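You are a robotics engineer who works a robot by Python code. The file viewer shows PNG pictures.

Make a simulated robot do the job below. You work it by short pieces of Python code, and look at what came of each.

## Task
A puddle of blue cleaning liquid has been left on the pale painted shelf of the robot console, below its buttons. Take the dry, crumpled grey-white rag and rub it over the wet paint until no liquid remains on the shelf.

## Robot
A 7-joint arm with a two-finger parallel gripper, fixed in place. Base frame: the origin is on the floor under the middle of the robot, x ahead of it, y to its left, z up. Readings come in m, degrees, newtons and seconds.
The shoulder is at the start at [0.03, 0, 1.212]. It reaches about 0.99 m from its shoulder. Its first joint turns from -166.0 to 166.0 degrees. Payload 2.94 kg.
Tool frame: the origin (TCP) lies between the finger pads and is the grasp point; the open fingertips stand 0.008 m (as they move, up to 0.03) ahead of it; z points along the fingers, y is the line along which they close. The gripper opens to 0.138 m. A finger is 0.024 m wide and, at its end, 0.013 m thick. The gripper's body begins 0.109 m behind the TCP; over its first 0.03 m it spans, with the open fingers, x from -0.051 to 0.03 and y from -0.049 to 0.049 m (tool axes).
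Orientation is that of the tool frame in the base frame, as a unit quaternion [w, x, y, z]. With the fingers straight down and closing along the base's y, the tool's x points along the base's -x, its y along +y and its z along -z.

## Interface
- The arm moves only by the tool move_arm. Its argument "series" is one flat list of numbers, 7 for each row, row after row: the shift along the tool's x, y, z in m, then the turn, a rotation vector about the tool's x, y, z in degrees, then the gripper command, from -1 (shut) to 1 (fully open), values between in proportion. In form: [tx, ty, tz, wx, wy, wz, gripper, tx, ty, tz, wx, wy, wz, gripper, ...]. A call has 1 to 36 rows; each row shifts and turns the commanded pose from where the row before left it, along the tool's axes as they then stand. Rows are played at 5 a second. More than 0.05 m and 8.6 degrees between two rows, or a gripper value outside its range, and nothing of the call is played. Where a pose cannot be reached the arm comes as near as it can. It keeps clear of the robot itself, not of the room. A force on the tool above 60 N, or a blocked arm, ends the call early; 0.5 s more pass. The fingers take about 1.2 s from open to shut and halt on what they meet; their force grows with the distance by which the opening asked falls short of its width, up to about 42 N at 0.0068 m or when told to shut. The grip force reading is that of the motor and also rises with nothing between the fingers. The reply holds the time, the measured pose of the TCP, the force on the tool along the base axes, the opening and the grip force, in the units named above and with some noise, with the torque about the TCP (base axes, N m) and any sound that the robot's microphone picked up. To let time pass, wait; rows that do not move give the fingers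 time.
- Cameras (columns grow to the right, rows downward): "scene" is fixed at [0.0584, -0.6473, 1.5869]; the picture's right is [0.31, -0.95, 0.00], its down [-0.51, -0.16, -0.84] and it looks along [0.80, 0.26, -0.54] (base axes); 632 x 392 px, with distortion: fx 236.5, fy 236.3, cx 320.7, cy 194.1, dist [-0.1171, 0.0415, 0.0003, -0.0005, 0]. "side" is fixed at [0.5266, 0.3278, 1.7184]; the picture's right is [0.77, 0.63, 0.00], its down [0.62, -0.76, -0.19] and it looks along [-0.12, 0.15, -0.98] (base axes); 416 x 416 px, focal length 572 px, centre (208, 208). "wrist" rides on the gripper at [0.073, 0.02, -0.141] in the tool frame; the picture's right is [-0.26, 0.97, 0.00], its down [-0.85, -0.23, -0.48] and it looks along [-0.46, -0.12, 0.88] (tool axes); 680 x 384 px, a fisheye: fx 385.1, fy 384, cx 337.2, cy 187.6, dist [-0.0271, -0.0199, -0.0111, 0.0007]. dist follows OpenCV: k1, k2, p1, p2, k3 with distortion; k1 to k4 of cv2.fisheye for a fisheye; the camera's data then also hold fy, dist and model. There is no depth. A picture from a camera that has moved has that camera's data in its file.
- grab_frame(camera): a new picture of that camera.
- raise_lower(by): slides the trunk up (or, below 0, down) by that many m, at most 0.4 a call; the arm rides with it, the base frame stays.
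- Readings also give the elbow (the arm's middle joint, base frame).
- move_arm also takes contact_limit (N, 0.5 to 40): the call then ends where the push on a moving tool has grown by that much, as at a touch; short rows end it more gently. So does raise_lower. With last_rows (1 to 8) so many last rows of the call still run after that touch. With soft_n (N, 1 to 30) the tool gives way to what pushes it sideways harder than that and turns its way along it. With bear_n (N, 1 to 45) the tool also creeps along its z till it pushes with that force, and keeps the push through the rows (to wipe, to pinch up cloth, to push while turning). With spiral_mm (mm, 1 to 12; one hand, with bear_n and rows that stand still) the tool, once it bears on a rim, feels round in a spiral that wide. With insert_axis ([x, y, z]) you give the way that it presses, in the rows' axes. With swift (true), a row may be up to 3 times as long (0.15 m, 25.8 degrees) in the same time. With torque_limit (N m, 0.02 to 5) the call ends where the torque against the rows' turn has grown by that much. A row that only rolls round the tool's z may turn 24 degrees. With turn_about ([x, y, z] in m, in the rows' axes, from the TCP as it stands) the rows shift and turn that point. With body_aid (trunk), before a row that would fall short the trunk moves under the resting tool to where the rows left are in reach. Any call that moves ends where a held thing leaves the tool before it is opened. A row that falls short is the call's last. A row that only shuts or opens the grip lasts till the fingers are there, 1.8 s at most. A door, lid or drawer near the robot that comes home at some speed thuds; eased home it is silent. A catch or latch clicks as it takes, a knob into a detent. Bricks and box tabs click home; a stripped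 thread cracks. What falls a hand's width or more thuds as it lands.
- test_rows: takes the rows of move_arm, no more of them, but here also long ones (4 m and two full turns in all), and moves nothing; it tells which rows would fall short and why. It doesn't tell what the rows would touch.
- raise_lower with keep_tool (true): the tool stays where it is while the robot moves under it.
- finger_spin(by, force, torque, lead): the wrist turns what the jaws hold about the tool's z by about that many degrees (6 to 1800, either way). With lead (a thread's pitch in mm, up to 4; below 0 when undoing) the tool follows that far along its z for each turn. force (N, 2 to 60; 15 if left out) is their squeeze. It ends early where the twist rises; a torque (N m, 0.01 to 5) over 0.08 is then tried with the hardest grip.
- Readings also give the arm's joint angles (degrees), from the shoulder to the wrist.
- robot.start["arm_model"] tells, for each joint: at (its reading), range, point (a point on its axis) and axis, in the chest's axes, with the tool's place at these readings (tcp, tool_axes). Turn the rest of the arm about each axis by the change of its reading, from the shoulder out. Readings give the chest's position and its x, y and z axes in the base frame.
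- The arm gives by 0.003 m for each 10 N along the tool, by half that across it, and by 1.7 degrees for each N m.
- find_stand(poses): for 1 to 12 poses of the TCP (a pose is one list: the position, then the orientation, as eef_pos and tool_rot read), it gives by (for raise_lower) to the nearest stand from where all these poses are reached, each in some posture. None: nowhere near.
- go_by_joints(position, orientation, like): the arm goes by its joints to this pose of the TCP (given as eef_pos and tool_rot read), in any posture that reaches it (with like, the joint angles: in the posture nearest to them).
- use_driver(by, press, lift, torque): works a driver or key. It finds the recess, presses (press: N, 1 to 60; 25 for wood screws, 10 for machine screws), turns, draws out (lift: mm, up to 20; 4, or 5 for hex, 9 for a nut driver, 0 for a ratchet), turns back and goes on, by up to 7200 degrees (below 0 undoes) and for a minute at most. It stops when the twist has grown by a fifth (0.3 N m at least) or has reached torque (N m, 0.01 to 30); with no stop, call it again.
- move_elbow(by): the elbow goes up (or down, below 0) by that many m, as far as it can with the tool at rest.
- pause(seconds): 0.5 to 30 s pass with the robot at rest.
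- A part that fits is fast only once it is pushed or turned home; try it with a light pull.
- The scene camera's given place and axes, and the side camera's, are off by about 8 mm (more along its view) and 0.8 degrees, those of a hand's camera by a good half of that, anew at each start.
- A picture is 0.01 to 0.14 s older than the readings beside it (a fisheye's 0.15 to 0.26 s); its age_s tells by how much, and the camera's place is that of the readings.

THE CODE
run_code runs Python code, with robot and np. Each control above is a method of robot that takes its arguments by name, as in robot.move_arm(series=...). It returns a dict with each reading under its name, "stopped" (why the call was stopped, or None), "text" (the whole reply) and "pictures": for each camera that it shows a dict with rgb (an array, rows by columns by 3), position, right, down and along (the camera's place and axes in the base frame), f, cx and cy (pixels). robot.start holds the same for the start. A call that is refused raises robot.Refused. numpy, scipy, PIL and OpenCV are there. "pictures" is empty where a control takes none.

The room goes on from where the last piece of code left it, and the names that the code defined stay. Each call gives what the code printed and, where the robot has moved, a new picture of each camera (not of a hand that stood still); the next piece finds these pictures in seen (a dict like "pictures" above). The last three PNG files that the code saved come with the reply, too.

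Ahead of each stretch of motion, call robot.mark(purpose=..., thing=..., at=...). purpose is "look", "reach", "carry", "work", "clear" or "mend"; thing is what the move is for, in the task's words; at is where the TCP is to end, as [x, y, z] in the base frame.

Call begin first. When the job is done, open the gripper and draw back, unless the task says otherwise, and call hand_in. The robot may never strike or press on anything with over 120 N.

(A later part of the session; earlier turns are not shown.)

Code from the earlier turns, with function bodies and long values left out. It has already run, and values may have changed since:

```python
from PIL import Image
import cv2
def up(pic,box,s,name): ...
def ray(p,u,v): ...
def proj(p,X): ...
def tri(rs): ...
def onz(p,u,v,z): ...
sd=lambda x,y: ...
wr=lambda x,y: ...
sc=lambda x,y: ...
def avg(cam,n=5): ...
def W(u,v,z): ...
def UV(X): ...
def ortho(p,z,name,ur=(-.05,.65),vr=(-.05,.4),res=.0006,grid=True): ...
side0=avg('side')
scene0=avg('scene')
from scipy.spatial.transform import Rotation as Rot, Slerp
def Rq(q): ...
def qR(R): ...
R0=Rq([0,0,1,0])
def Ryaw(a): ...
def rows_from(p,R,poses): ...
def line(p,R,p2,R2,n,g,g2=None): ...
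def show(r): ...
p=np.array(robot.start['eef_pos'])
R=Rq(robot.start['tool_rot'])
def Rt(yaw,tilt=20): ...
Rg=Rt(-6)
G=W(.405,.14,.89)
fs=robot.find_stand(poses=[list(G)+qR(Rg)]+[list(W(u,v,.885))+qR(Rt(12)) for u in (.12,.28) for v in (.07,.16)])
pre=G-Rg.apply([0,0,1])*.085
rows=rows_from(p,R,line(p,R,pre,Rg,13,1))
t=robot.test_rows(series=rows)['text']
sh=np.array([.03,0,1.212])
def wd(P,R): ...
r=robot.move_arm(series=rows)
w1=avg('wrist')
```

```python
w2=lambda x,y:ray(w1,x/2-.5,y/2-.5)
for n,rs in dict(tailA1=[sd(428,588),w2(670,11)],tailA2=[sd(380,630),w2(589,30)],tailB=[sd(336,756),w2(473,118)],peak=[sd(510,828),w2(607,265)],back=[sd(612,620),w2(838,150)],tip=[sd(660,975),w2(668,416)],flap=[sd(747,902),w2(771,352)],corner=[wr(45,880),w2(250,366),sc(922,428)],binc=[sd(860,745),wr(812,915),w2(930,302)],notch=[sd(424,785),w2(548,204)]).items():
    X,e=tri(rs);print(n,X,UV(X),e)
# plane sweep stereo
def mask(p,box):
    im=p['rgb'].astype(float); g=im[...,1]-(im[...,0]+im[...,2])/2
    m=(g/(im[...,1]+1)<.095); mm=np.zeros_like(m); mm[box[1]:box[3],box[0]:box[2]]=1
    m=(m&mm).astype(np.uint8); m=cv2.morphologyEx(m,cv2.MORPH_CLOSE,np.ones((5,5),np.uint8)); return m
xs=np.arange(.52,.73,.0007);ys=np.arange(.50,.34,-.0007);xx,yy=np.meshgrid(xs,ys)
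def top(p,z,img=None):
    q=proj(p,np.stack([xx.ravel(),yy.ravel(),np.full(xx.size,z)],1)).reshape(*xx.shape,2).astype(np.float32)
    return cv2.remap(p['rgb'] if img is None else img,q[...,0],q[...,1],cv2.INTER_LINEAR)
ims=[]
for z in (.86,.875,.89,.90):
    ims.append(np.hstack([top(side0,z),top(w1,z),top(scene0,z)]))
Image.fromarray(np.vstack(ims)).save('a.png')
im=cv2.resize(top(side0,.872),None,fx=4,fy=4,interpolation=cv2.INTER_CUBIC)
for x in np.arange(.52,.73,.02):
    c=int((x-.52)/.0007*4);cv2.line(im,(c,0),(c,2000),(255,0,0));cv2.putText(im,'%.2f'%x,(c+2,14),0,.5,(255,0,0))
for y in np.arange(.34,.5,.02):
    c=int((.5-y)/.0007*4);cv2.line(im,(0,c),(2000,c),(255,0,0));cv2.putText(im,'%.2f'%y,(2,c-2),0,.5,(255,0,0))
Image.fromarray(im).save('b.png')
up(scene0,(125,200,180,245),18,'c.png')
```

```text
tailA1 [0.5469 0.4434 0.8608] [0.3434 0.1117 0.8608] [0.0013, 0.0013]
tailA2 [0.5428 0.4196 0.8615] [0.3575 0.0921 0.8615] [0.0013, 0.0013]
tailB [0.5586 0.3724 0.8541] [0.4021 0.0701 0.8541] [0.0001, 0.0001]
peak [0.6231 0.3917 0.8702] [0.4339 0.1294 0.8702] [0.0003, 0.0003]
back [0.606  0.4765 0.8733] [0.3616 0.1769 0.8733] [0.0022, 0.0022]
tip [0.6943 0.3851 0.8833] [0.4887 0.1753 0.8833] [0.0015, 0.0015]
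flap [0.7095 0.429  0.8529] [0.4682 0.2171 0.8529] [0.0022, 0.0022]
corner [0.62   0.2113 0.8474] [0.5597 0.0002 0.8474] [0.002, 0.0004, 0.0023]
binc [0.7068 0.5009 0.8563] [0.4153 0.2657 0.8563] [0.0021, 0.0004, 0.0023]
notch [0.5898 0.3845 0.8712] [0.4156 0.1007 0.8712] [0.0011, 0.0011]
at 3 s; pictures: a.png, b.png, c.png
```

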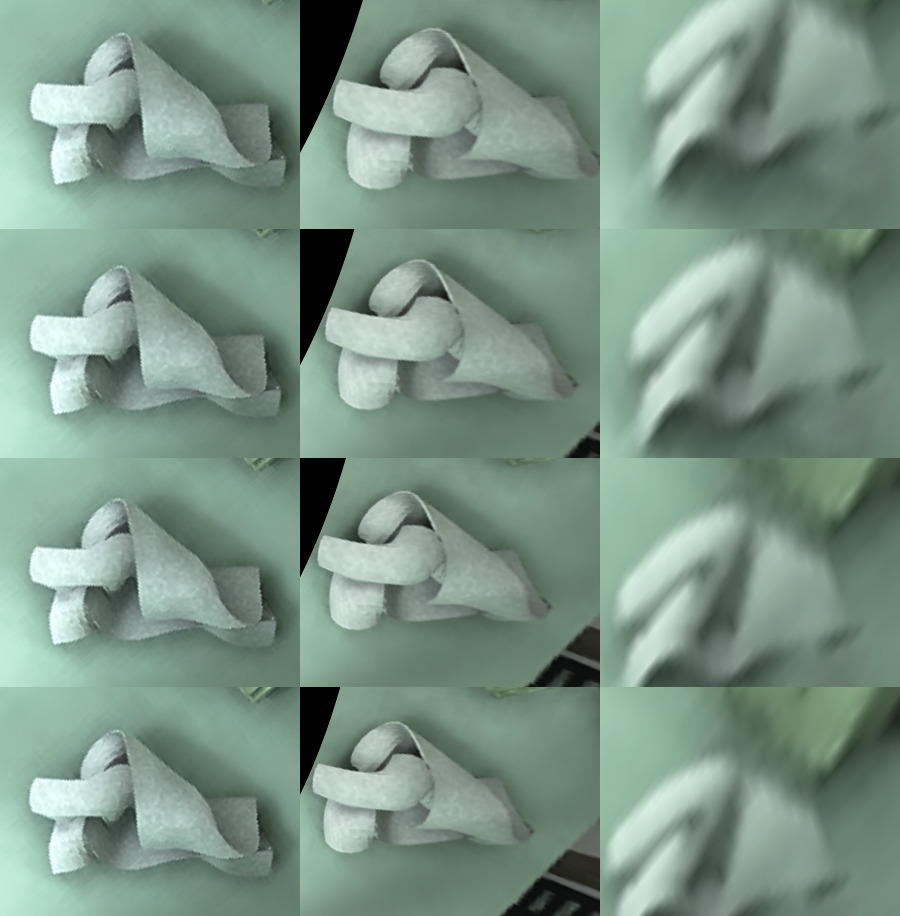

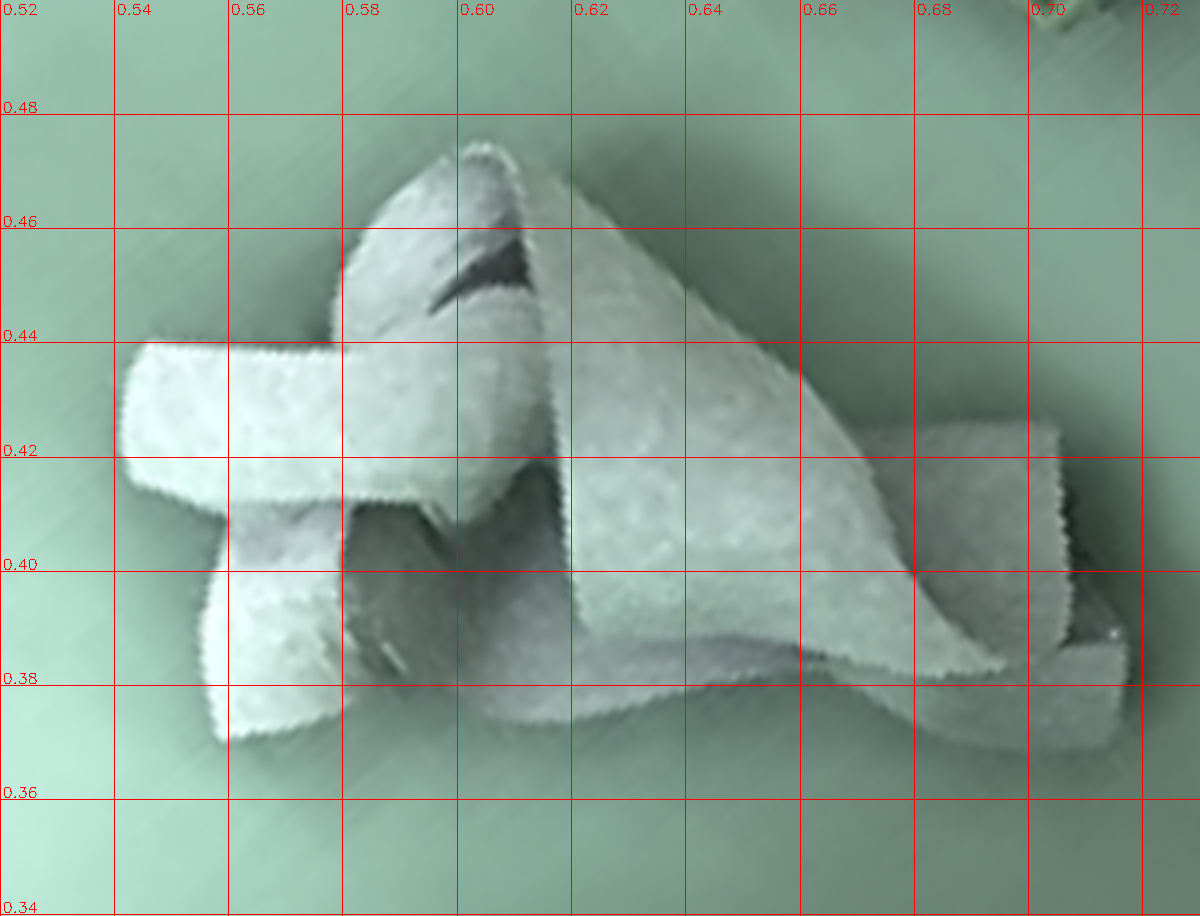

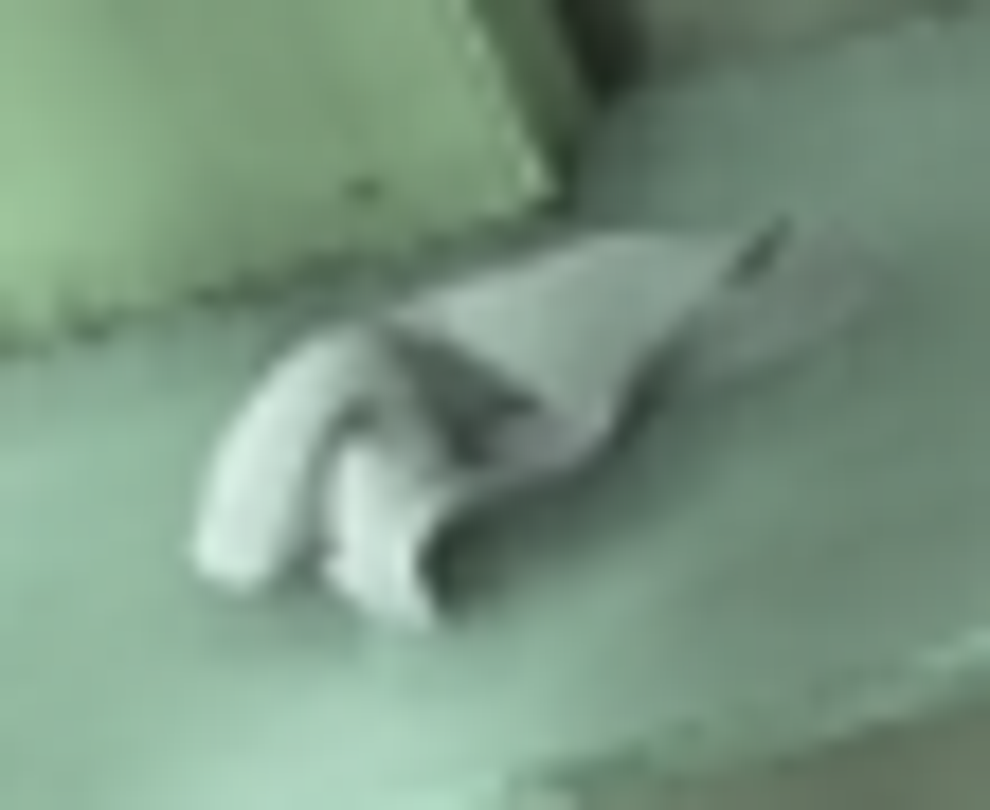

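```python
def cur(r): return np.array(r['eef_pos']),Rq(r['tool_rot'])
G=np.array([.602,.426,.883]);Rg=Rt(0)
p,R=cur(r)
robot.mark(purpose='reach',thing='grey-white rag',at=list(map(float,G)))
r=robot.move_arm(series=rows_from(p,R,line(p,R,G,Rg,7,1)));show(r)
up(r['pictures']['wrist'],(0,0,680,384),2,'a.png')
if r['stopped'] is None and np.linalg.norm(np.array(r['eef_pos'])-G)<.004 and np.linalg.norm(r['contact_force'])<4:
    r=robot.move_arm(series=[0,0,0,0,0,0,-1]);show(r)
    up(r['pictures']['wrist'],(0,0,680,384),2,'b.png')
```

```text
time_s: 4.9
eef_pos: [0.6013, 0.4252, 0.8825]
tool_rot: [0.171, 0.002, 0.985, -0.003]
contact_force: [0.8, 0.6, 0.8]
ft_torque: [-0.03, -0.02, -0.02]
grip_width: 0.138
grasp_force: 0.1
joint angles: [-45.5, 66.7, -7.5, 61.1, -10.7, 38.6, 51.1]
elbow: [0.2759, 0.2401, 1.3219]
joints allow a turn about the tool's z of: [150.0, -250.0]
trunk travel left (down, up): [-0.432, 0.021]
chest position: [0.0001, 0.001, 1.2125]
chest axes: [[1.0, 0.0, 0.0], [0.0, 1.0, 0.0], [0.0, 0.0, 1.0]]
uv [0.3947 0.1375 0.8825]
Traceback (most recent call last):
  File "code9", line 7, in <module>
    up(r['pictures']['wrist'],(0,0,680,384),2,'a.png')
       ~~~~~~~~~~~~~^^^^^^^^^
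KeyError: 'wrist'
at 5 s; pictures: scene, wrist, side
```

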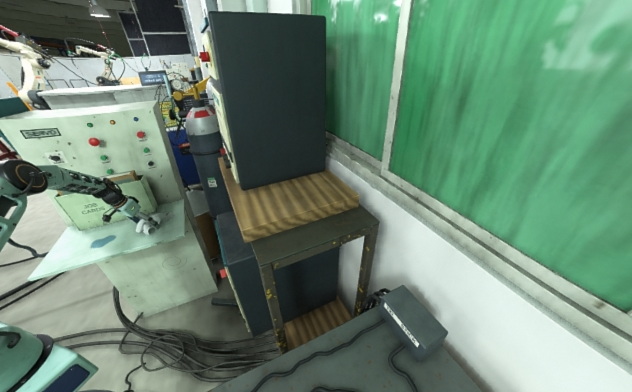

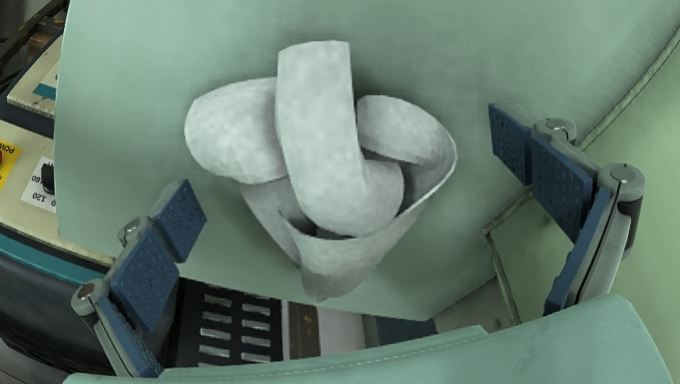

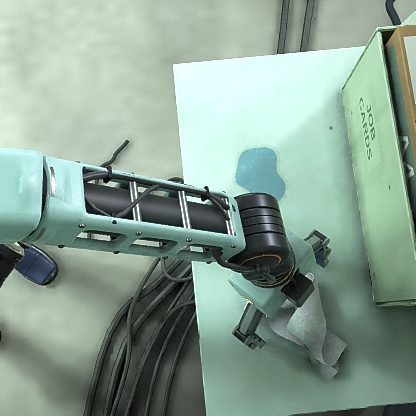

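```python
wg=seen['wrist']
r=robot.move_arm(series=[0,0,0,0,0,0,-1]);show(r)
w3=avg('wrist',2);up(w3,(0,0,680,384),2,'a.png')
```

```text
time_s: 8.0
eef_pos: [0.602, 0.4252, 0.8883]
tool_rot: [0.177, -0.001, 0.984, 0.001]
contact_force: [0.7, -1.0, 8.4]
mean force: [-0.79, -0.81, 7.96]
ft_torque: [-0.03, 0.02, -0.01]
grip_width: 0.0068
grasp_force: 24.2
joint angles: [-45.6, 66.0, -7.7, 61.9, -10.9, 37.8, 51.0]
elbow: [0.2712, 0.2413, 1.3277]
joints allow a turn about the tool's z of: [150.0, -250.0]
trunk travel left (down, up): [-0.432, 0.021]
chest position: [-0.0009, -0.0001, 1.2111]
chest axes: [[1.0, 0.0, 0.0008], [0.0, 1.0, 0.0007], [-0.0008, -0.0007, 1.0]]
uv [0.3952 0.138  0.8883]
at 8 s; pictures: scene, wrist, side, a.png
```

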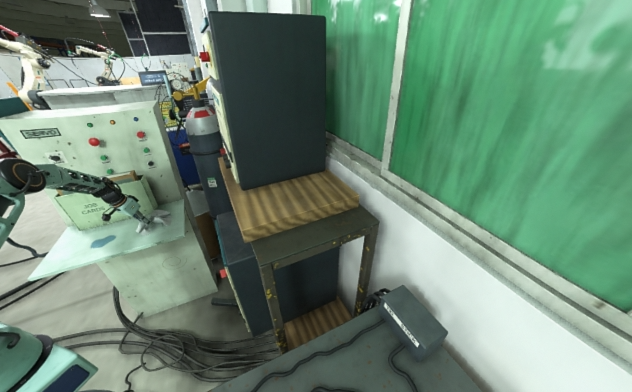

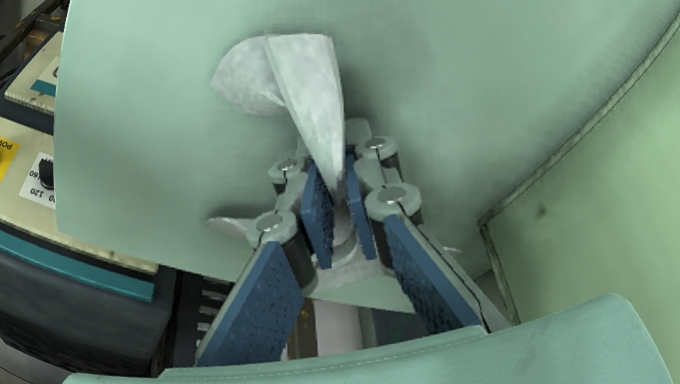

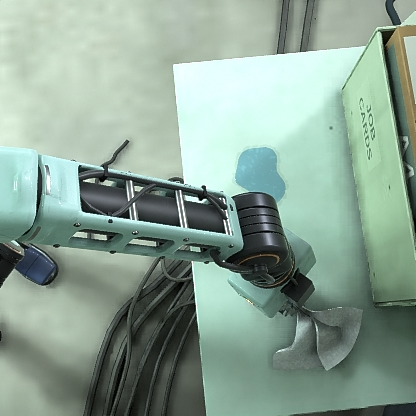

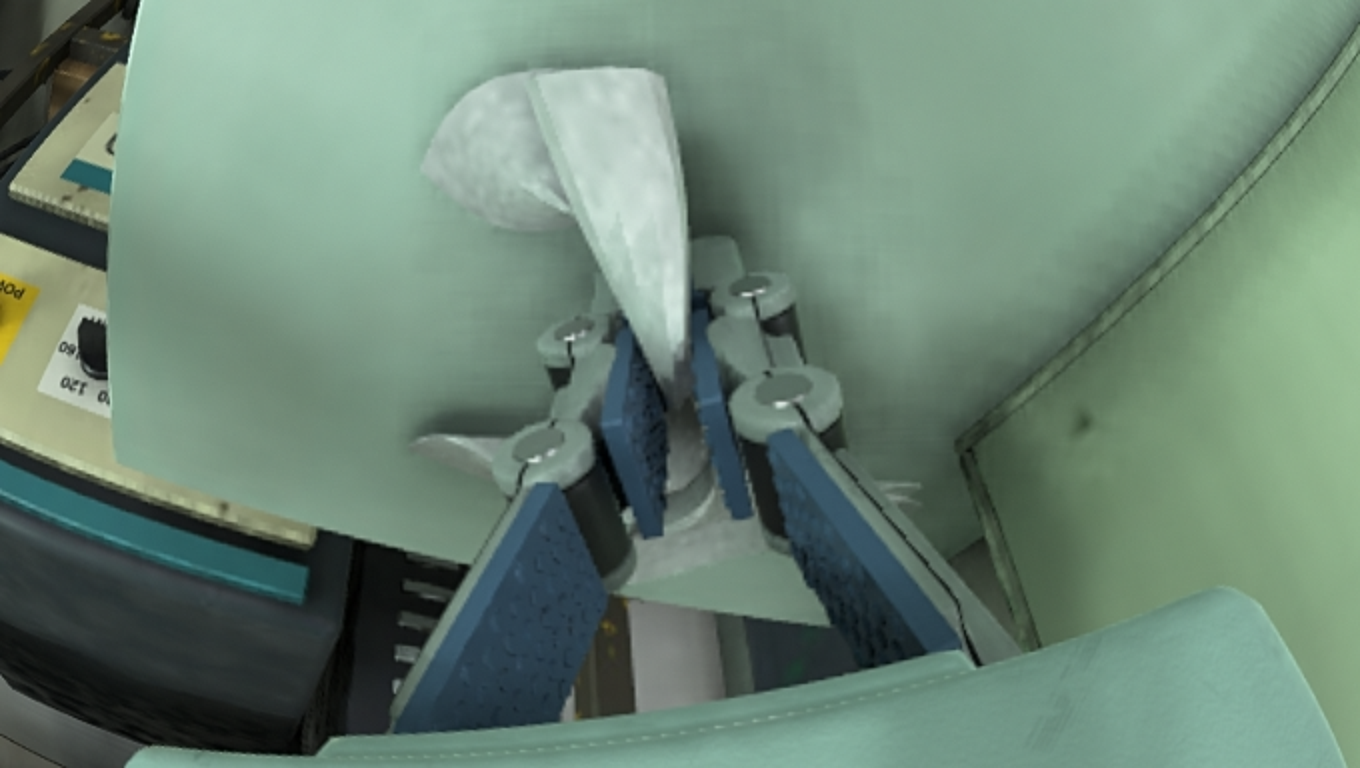

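```python
s3=avg('side');c3=avg('scene')
p,R=cur(r)
def bez(P,n):
    from math import comb
    k=len(P)-1;o=[]
    for i in range(1,n+1):
        s=.5-.5*np.cos(np.pi*i/n);o.append((s,sum(comb(k,j)*(1-s)**(k-j)*s**j*np.array(P[j]) for j in range(k+1))))
    return o
def curve(P,R,R2,n,g):
    sl=Slerp([0,1],Rot.concatenate([R,R2]));return [(X,sl(min(s,1)),g) for s,X in bez(P,n)]
T=W(.30,.125,.935)
robot.mark(purpose='carry',thing='grey-white rag',at=list(map(float,T)))
r=robot.move_arm(series=rows_from(p,R,curve([p,p+[0,0,.06],T],R,Rt(8),9,-1)));show(r)
w4=avg('wrist',3);s4=avg('side');c4=avg('scene')
up(w4,(0,0,680,384),2,'a.png')
up(s4,(160,120,416,416),4,'b.png')
up(c4,(80,180,190,260),10,'c.png')
```

```text
time_s: 11.2
eef_pos: [0.5272, 0.4841, 0.9299]
tool_rot: [0.167, -0.068, 0.984, 0.012]
contact_force: [0.9, 0.3, 0.5]
ft_torque: [0.0, 0.01, -0.02]
grip_width: 0.0068
grasp_force: 23.9
joint angles: [-52.7, 58.4, -6.3, 69.3, -12.1, 38.5, 50.7]
elbow: [0.2289, 0.2548, 1.3701]
joints allow a turn about the tool's z of: [160.0, -250.0]
trunk travel left (down, up): [-0.432, 0.021]
chest position: [0.0005, -0.0002, 1.2124]
chest axes: [[1.0, 0.0, -0.0001], [0.0, 1.0, 0.0], [0.0001, 0.0, 1.0]]
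uv [0.3007 0.1264 0.9299]
at 11 s; pictures: scene, wrist, side, a.png, b.png, c.png
```

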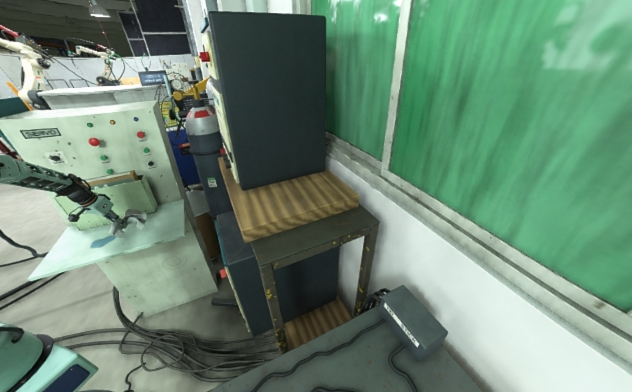

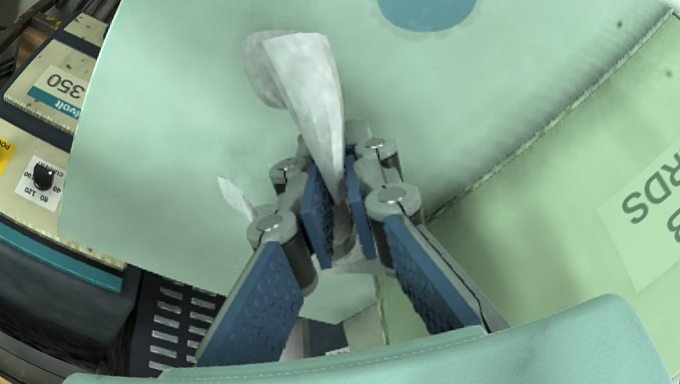

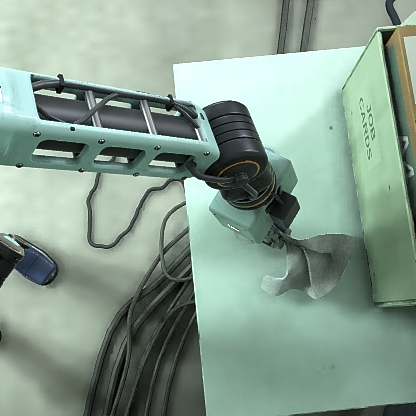

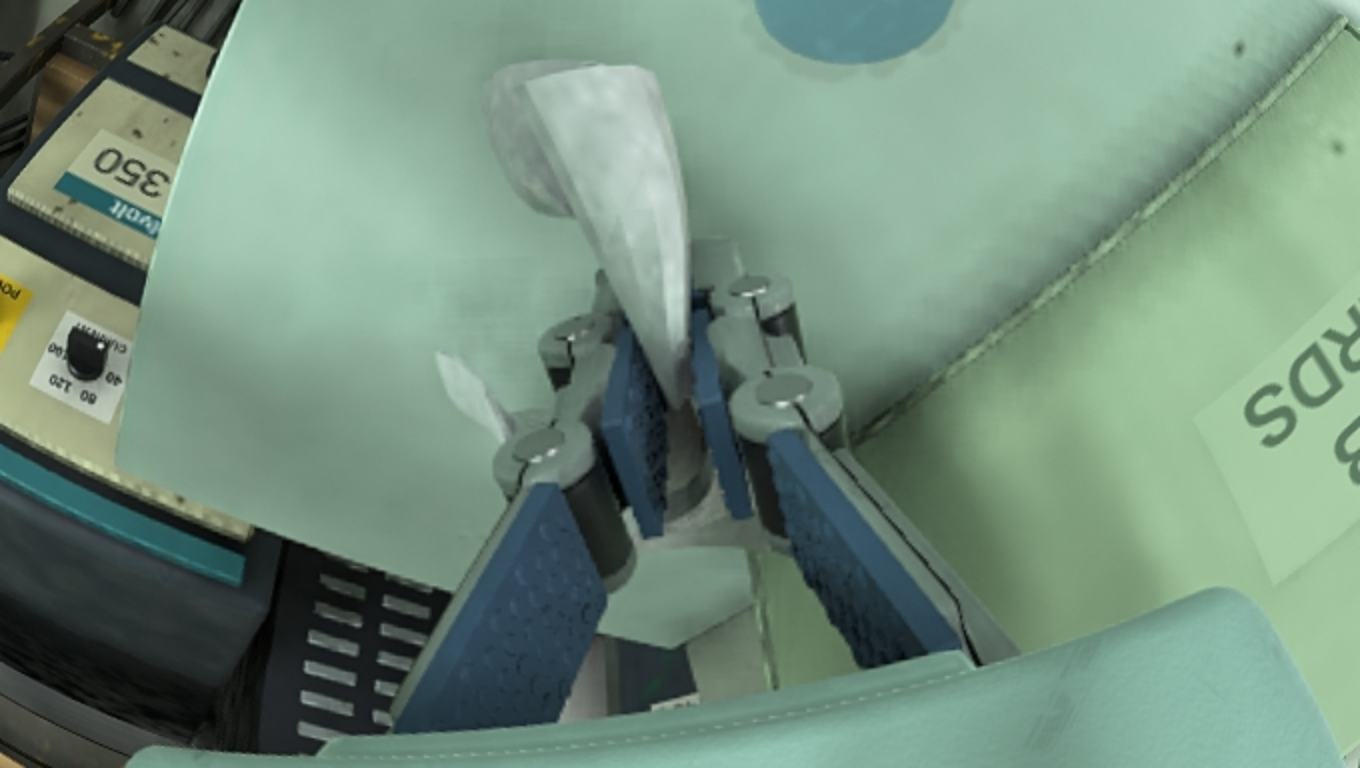

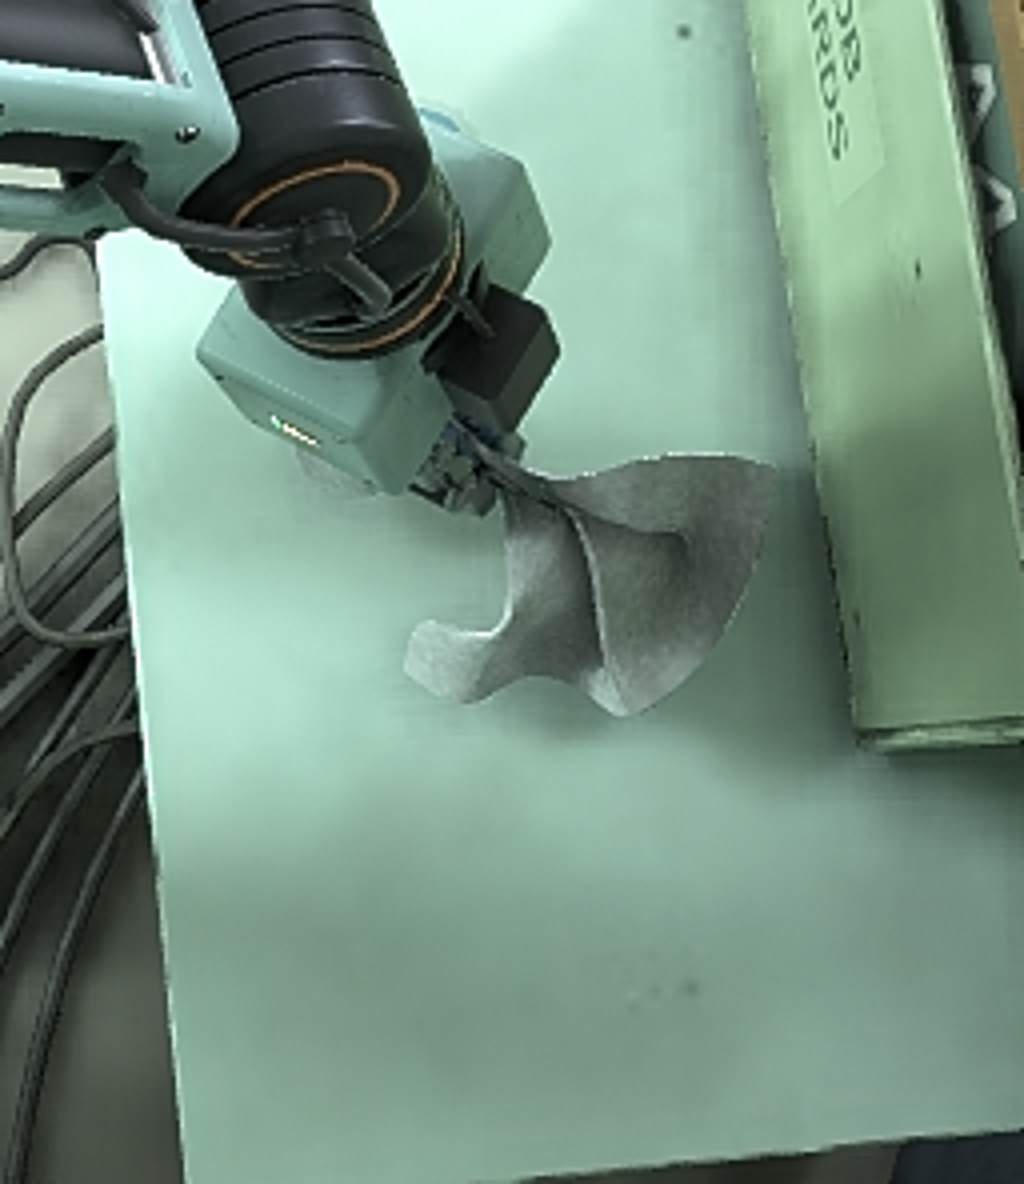

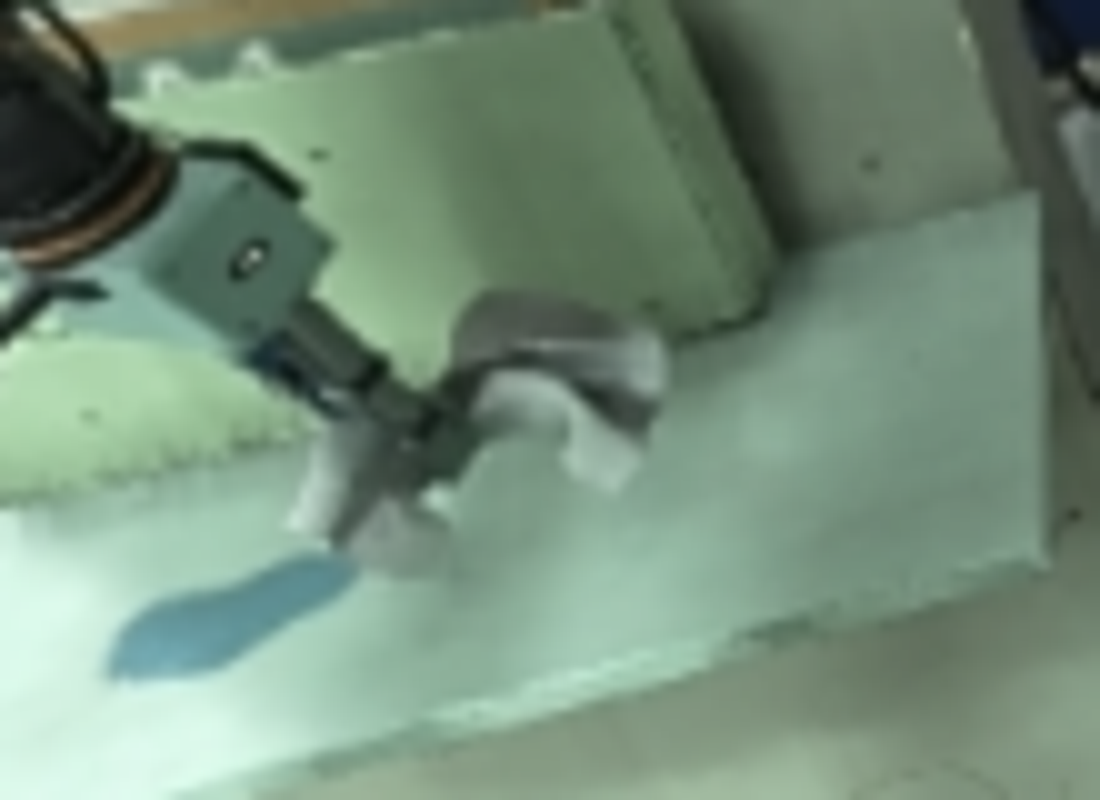

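```python
p,R=cur(r);Rw=Rt(10)
T=W(.265,.115,.893)
robot.mark(purpose='carry',thing='grey-white rag',at=list(map(float,T)))
r=robot.move_arm(series=rows_from(p,R,line(p,R,T,Rw,4,-1)));show(r)
def stroke(r,pts,step=.012,bear=5):
    p,R=cur(r);z=p[2]
    P=np.array([p]+[W(u,v,z) for u,v in pts]);d=np.r_[0,np.cumsum(np.linalg.norm(np.diff(P,axis=0),axis=1))]
    n=int(np.ceil(d[-1]/step));ss=np.linspace(0,d[-1],n+1)[1:]
    Q=np.stack([np.interp(ss,d,P[:,k]) for k in range(3)],1)
    robot.mark(purpose='work',thing='puddle of blue cleaning liquid',at=list(map(float,Q[-1])))
    return robot.move_arm(series=rows_from(p,Rw,[(q,Rw,-1) for q in Q]),bear_n=bear,insert_axis=list(map(float,Rw.inv().apply([0,0,-1]))))
r=stroke(r,[(.135,.112)]);show(r)
def look():
    global w4,s4,c4
    w4=avg('wrist',3);s4=avg('side',3);c4=avg('scene',3)
    up(w4,(0,0,680,384),2,'a.png')
    up(s4,(160,50,416,330),4,'b.png')
    up(c4,(50,195,160,275),10,'c.png')
look()
```

```text
time_s: 12.6
eef_pos: [0.4921, 0.5, 0.8923]
tool_rot: [0.174, -0.084, 0.981, 0.013]
contact_force: [-0.1, 0.0, -0.9]
ft_torque: [0.02, 0.0, 0.0]
grip_width: 0.0068
grasp_force: 23.6
joint angles: [-57.0, 60.6, -7.6, 72.4, -13.1, 33.5, 54.2]
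elbow: [0.2126, 0.2753, 1.3598]
joints allow a turn about the tool's z of: [160.0, -250.0]
trunk travel left (down, up): [-0.432, 0.021]
chest position: [0.0005, 0.0, 1.2124]
chest axes: [[1.0, 0.0, 0.0], [0.0, 1.0, -0.0002], [0.0, 0.0002, 1.0]]
uv [0.2647 0.1127 0.8923]
time_s: 15.4
eef_pos: [0.401, 0.5916, 0.8875]
tool_rot: [0.174, -0.085, 0.981, 0.014]
contact_force: [1.9, -2.1, 5.2]
ft_torque: [-0.04, -0.03, -0.03]
grip_width: 0.0068
grasp_force: 23.3
joint angles: [-69.0, 66.0, -9.5, 61.9, -12.2, 41.7, 64.4]
elbow: [0.158, 0.3174, 1.3296]
joints allow a turn about the tool's z of: [140.0, -260.0]
trunk travel left (down, up): [-0.432, 0.021]
chest position: [-0.0003, -0.0012, 1.2123]
chest axes: [[1.0, 0.0, 0.0001], [0.0, 1.0, 0.0008], [-0.0001, -0.0008, 1.0]]
uv [0.1355 0.1125 0.8875]
at 17 s; pictures: scene, wrist, side, a.png, b.png, c.png
```

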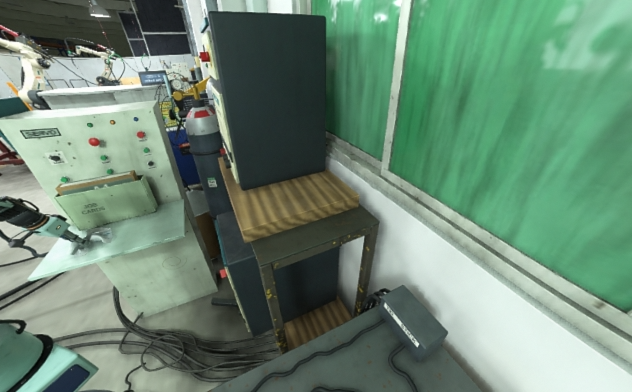

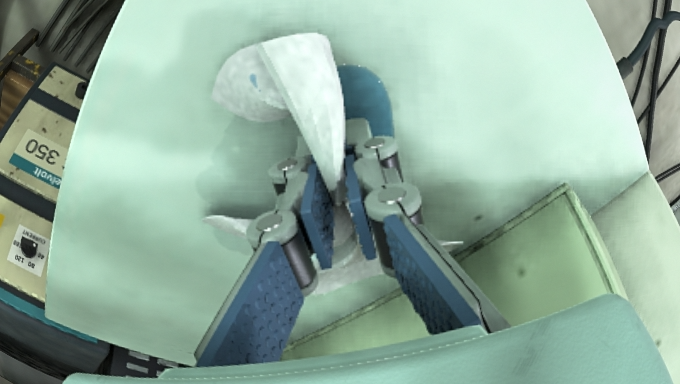

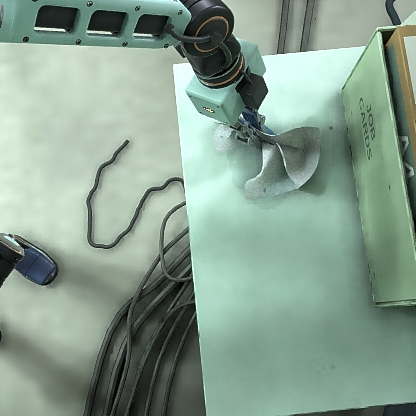

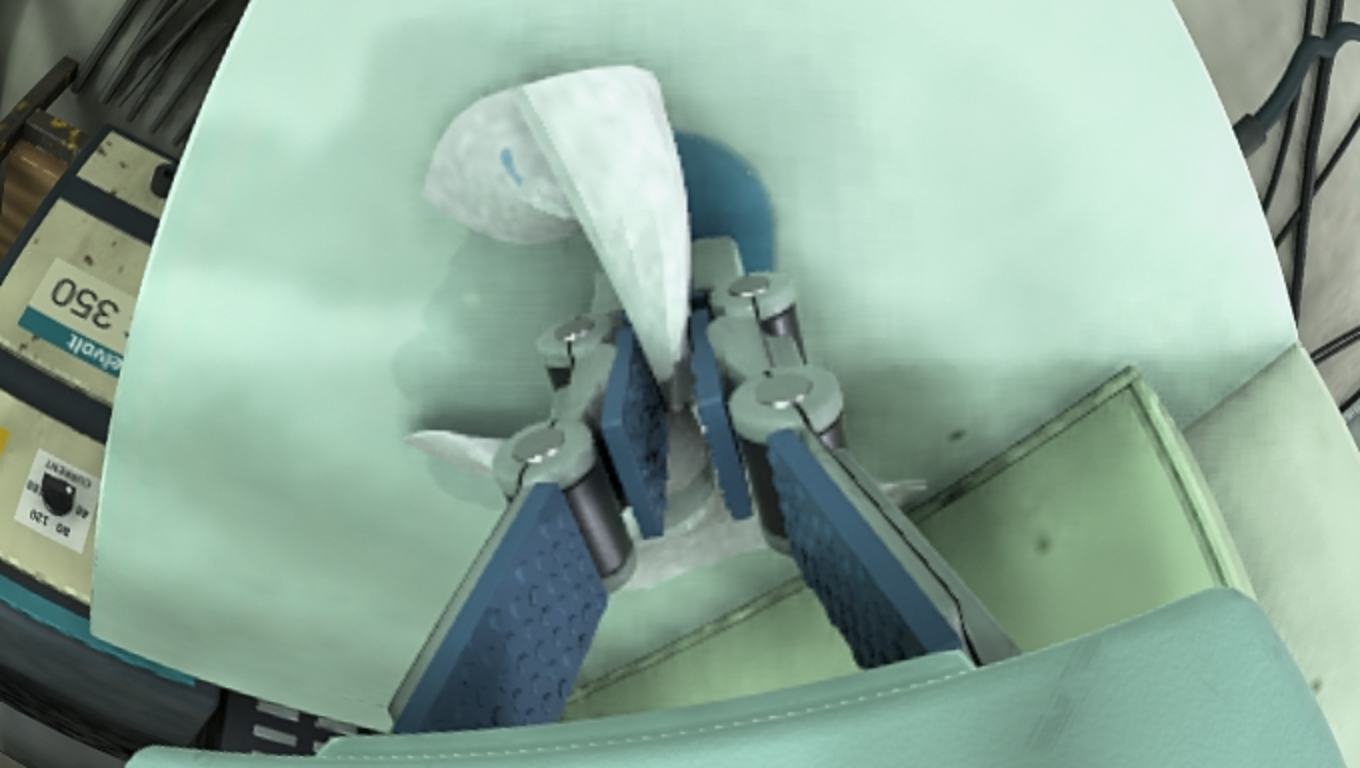

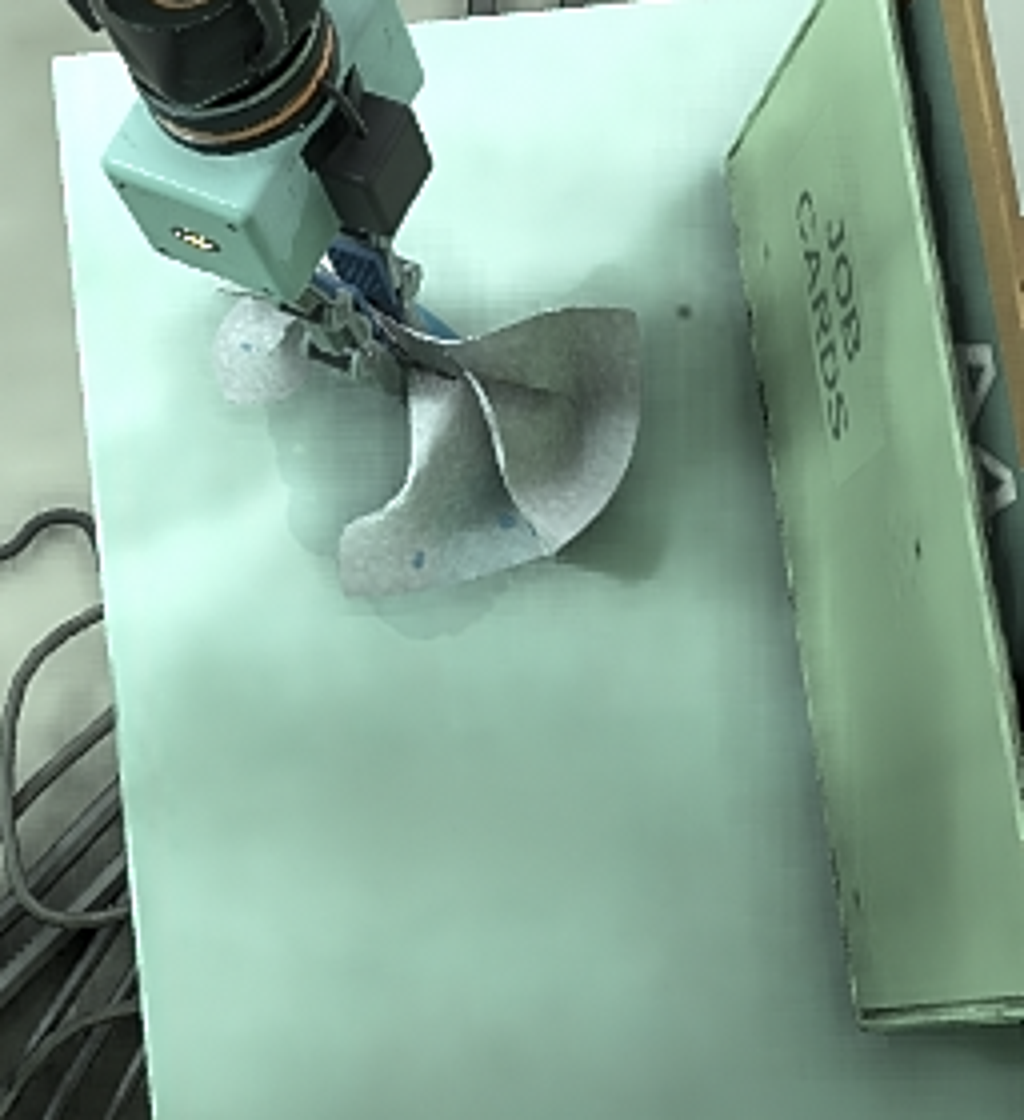

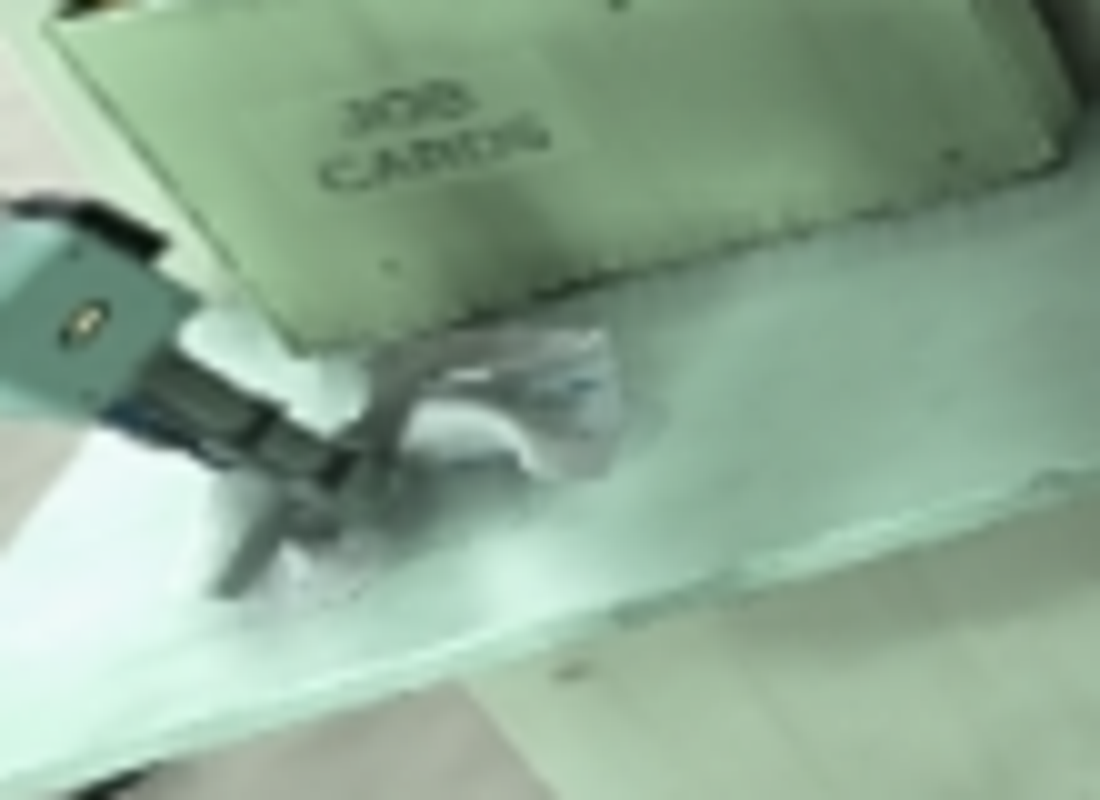

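```python
w5=avg('wrist',4);s5=avg('side',4)
ortho(w5,.85,'a.png',ur=(0,.32),vr=(0,.28),res=.0003)
ortho(s5,.85,'b.png',ur=(0,.32),vr=(0,.28),res=.0003)
a=np.hstack([w4['rgb'][10:210,190:430],w5['rgb'][10:210,190:430]]);Image.fromarray(cv2.resize(a,None,fx=3,fy=3,interpolation=cv2.INTER_CUBIC)).save('c.png')
```

```text
at 18 s; pictures: a.png, b.png, c.png
```

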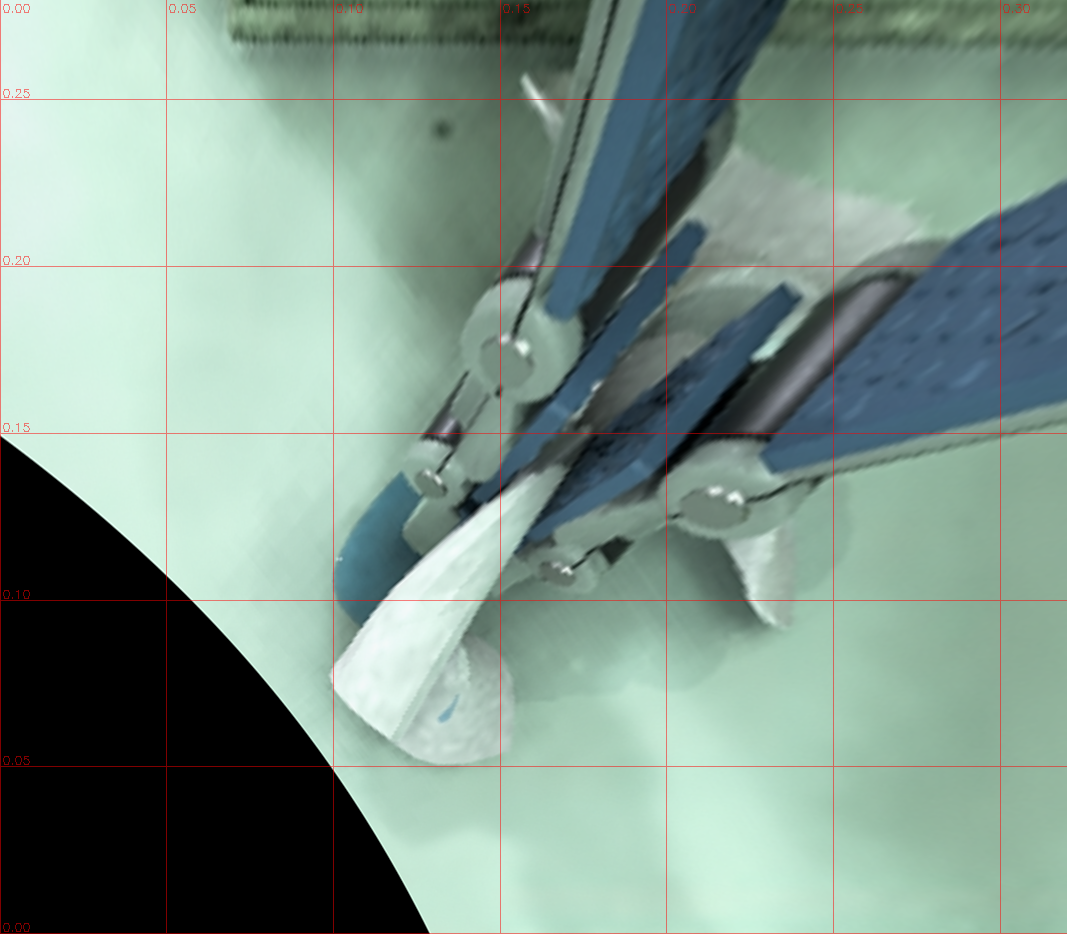

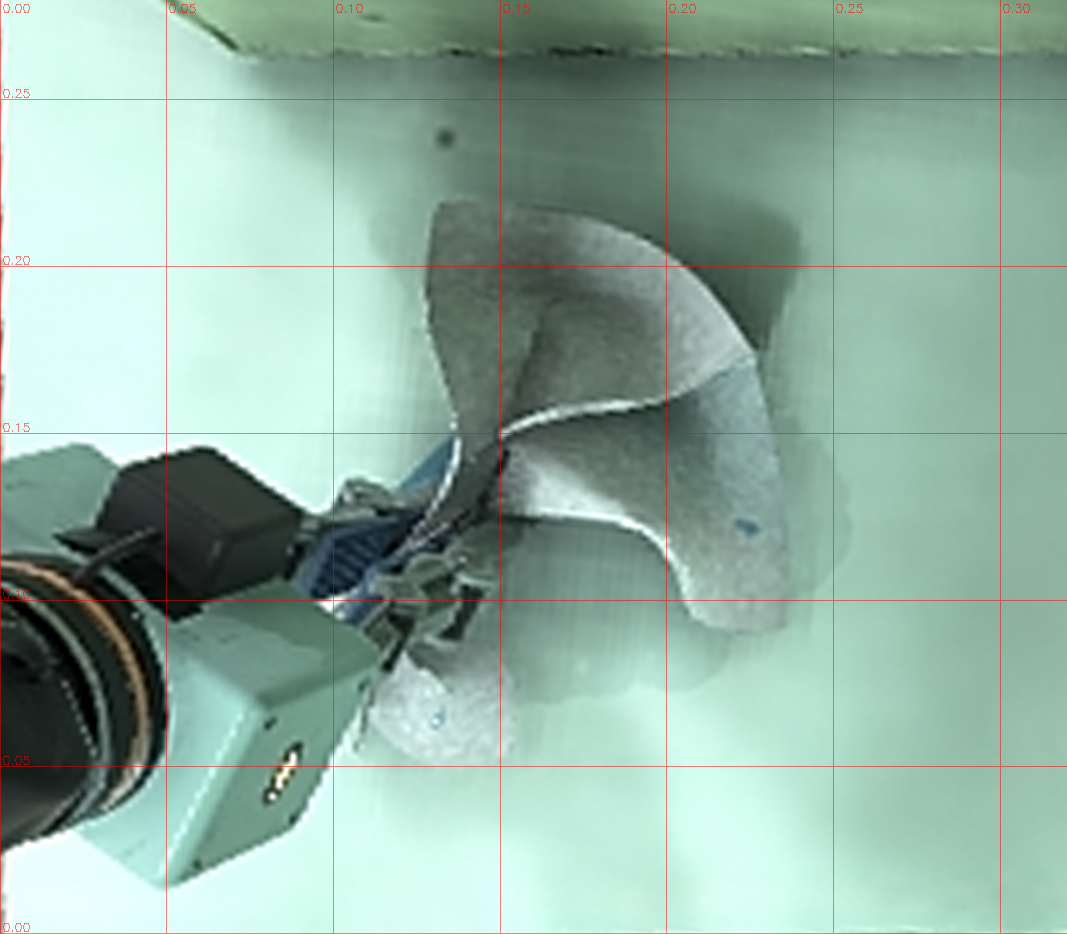

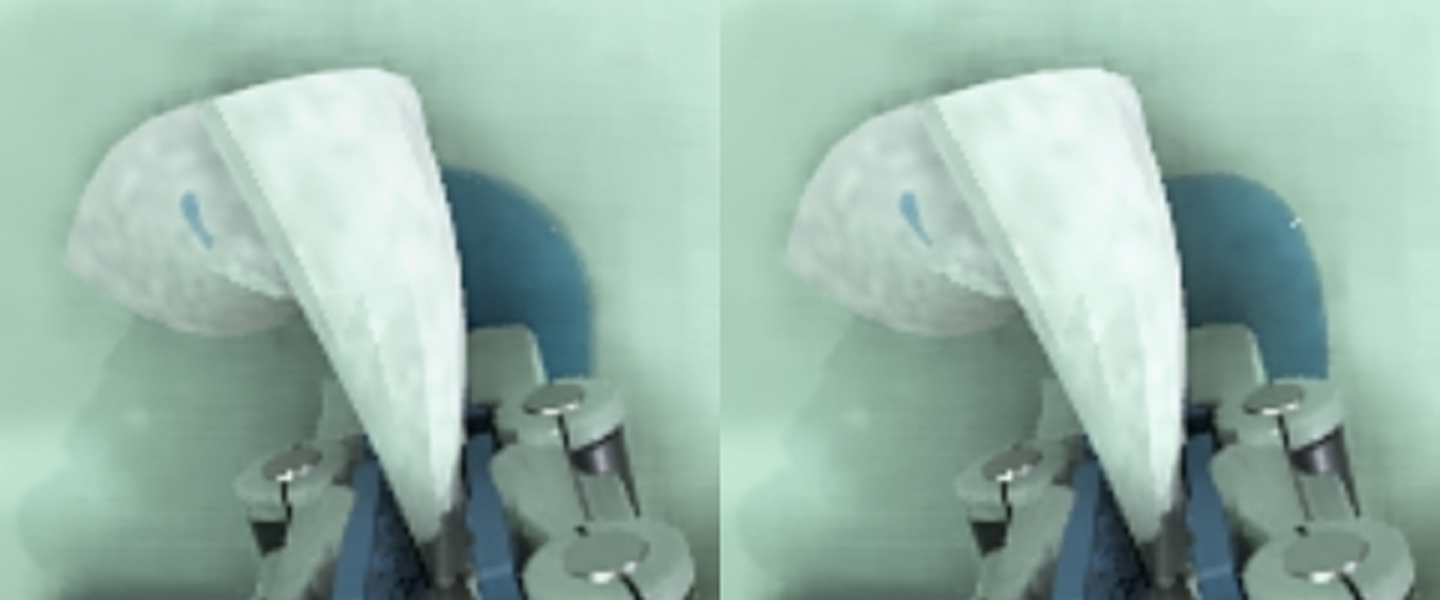

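```python
def hop(r,u,v,h=.032,n=7):
    p,R=cur(r);T=W(u,v,p[2]+.006)
    robot.mark(purpose='work',thing='puddle of blue cleaning liquid',at=list(map(float,T)))
    return robot.move_arm(series=rows_from(p,Rw,curve([p,p+[0,0,h],T+[0,0,h],T],Rw,Rw,n,-1)))
r=hop(r,.10,.118);show(r)
r=stroke(r,[(.19,.122)],step=.003);show(r)
def look():
    global w4,s4,c4
    w4=avg('wrist',3);s4=avg('side',3);c4=avg('scene',2)
    ortho(w4,.85,'a.png',ur=(0,.36),vr=(0,.28),res=.0003)
    ortho(s4,.85,'b.png',ur=(0,.36),vr=(0,.28),res=.0003)
    up(c4,(50,195,160,275),10,'c.png')
look()
```

```text
time_s: 20.0
eef_pos: [0.3784, 0.6224, 0.8928]
tool_rot: [0.173, -0.085, 0.981, 0.014]
contact_force: [0.0, 0.3, -0.1]
ft_torque: [-0.01, -0.02, -0.01]
grip_width: 0.0068
grasp_force: 23.3
joint angles: [-71.2, 68.9, -9.2, 54.7, -11.6, 46.7, 66.0]
elbow: [0.1463, 0.3294, 1.3103]
joints allow a turn about the tool's z of: [130.0, -260.0]
trunk travel left (down, up): [-0.432, 0.021]
chest position: [0.0001, -0.0001, 1.2119]
chest axes: [[1.0, 0.0, -0.0001], [0.0, 1.0, -0.0001], [0.0001, 0.0001, 1.0]]
uv [0.0977 0.1182 0.8928]
time_s: 26.8
eef_pos: [0.4456, 0.5589, 0.8879]
tool_rot: [0.172, -0.085, 0.981, 0.016]
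contact_force: [-1.6, 1.4, 4.4]
ft_torque: [0.05, 0.06, -0.04]
grip_width: 0.0068
grasp_force: 23.3
joint angles: [-63.6, 64.7, -8.6, 64.6, -11.9, 38.8, 59.4]
elbow: [0.184, 0.3013, 1.3355]
joints allow a turn about the tool's z of: [140.0, -260.0]
trunk travel left (down, up): [-0.432, 0.021]
chest position: [-0.0004, -0.0005, 1.2119]
chest axes: [[1.0, 0.0, 0.0006], [0.0, 1.0, 0.0003], [-0.0006, -0.0003, 1.0]]
uv [0.1902 0.1212 0.8879]
at 27 s; pictures: scene, wrist, side, a.png, b.png, c.png
```

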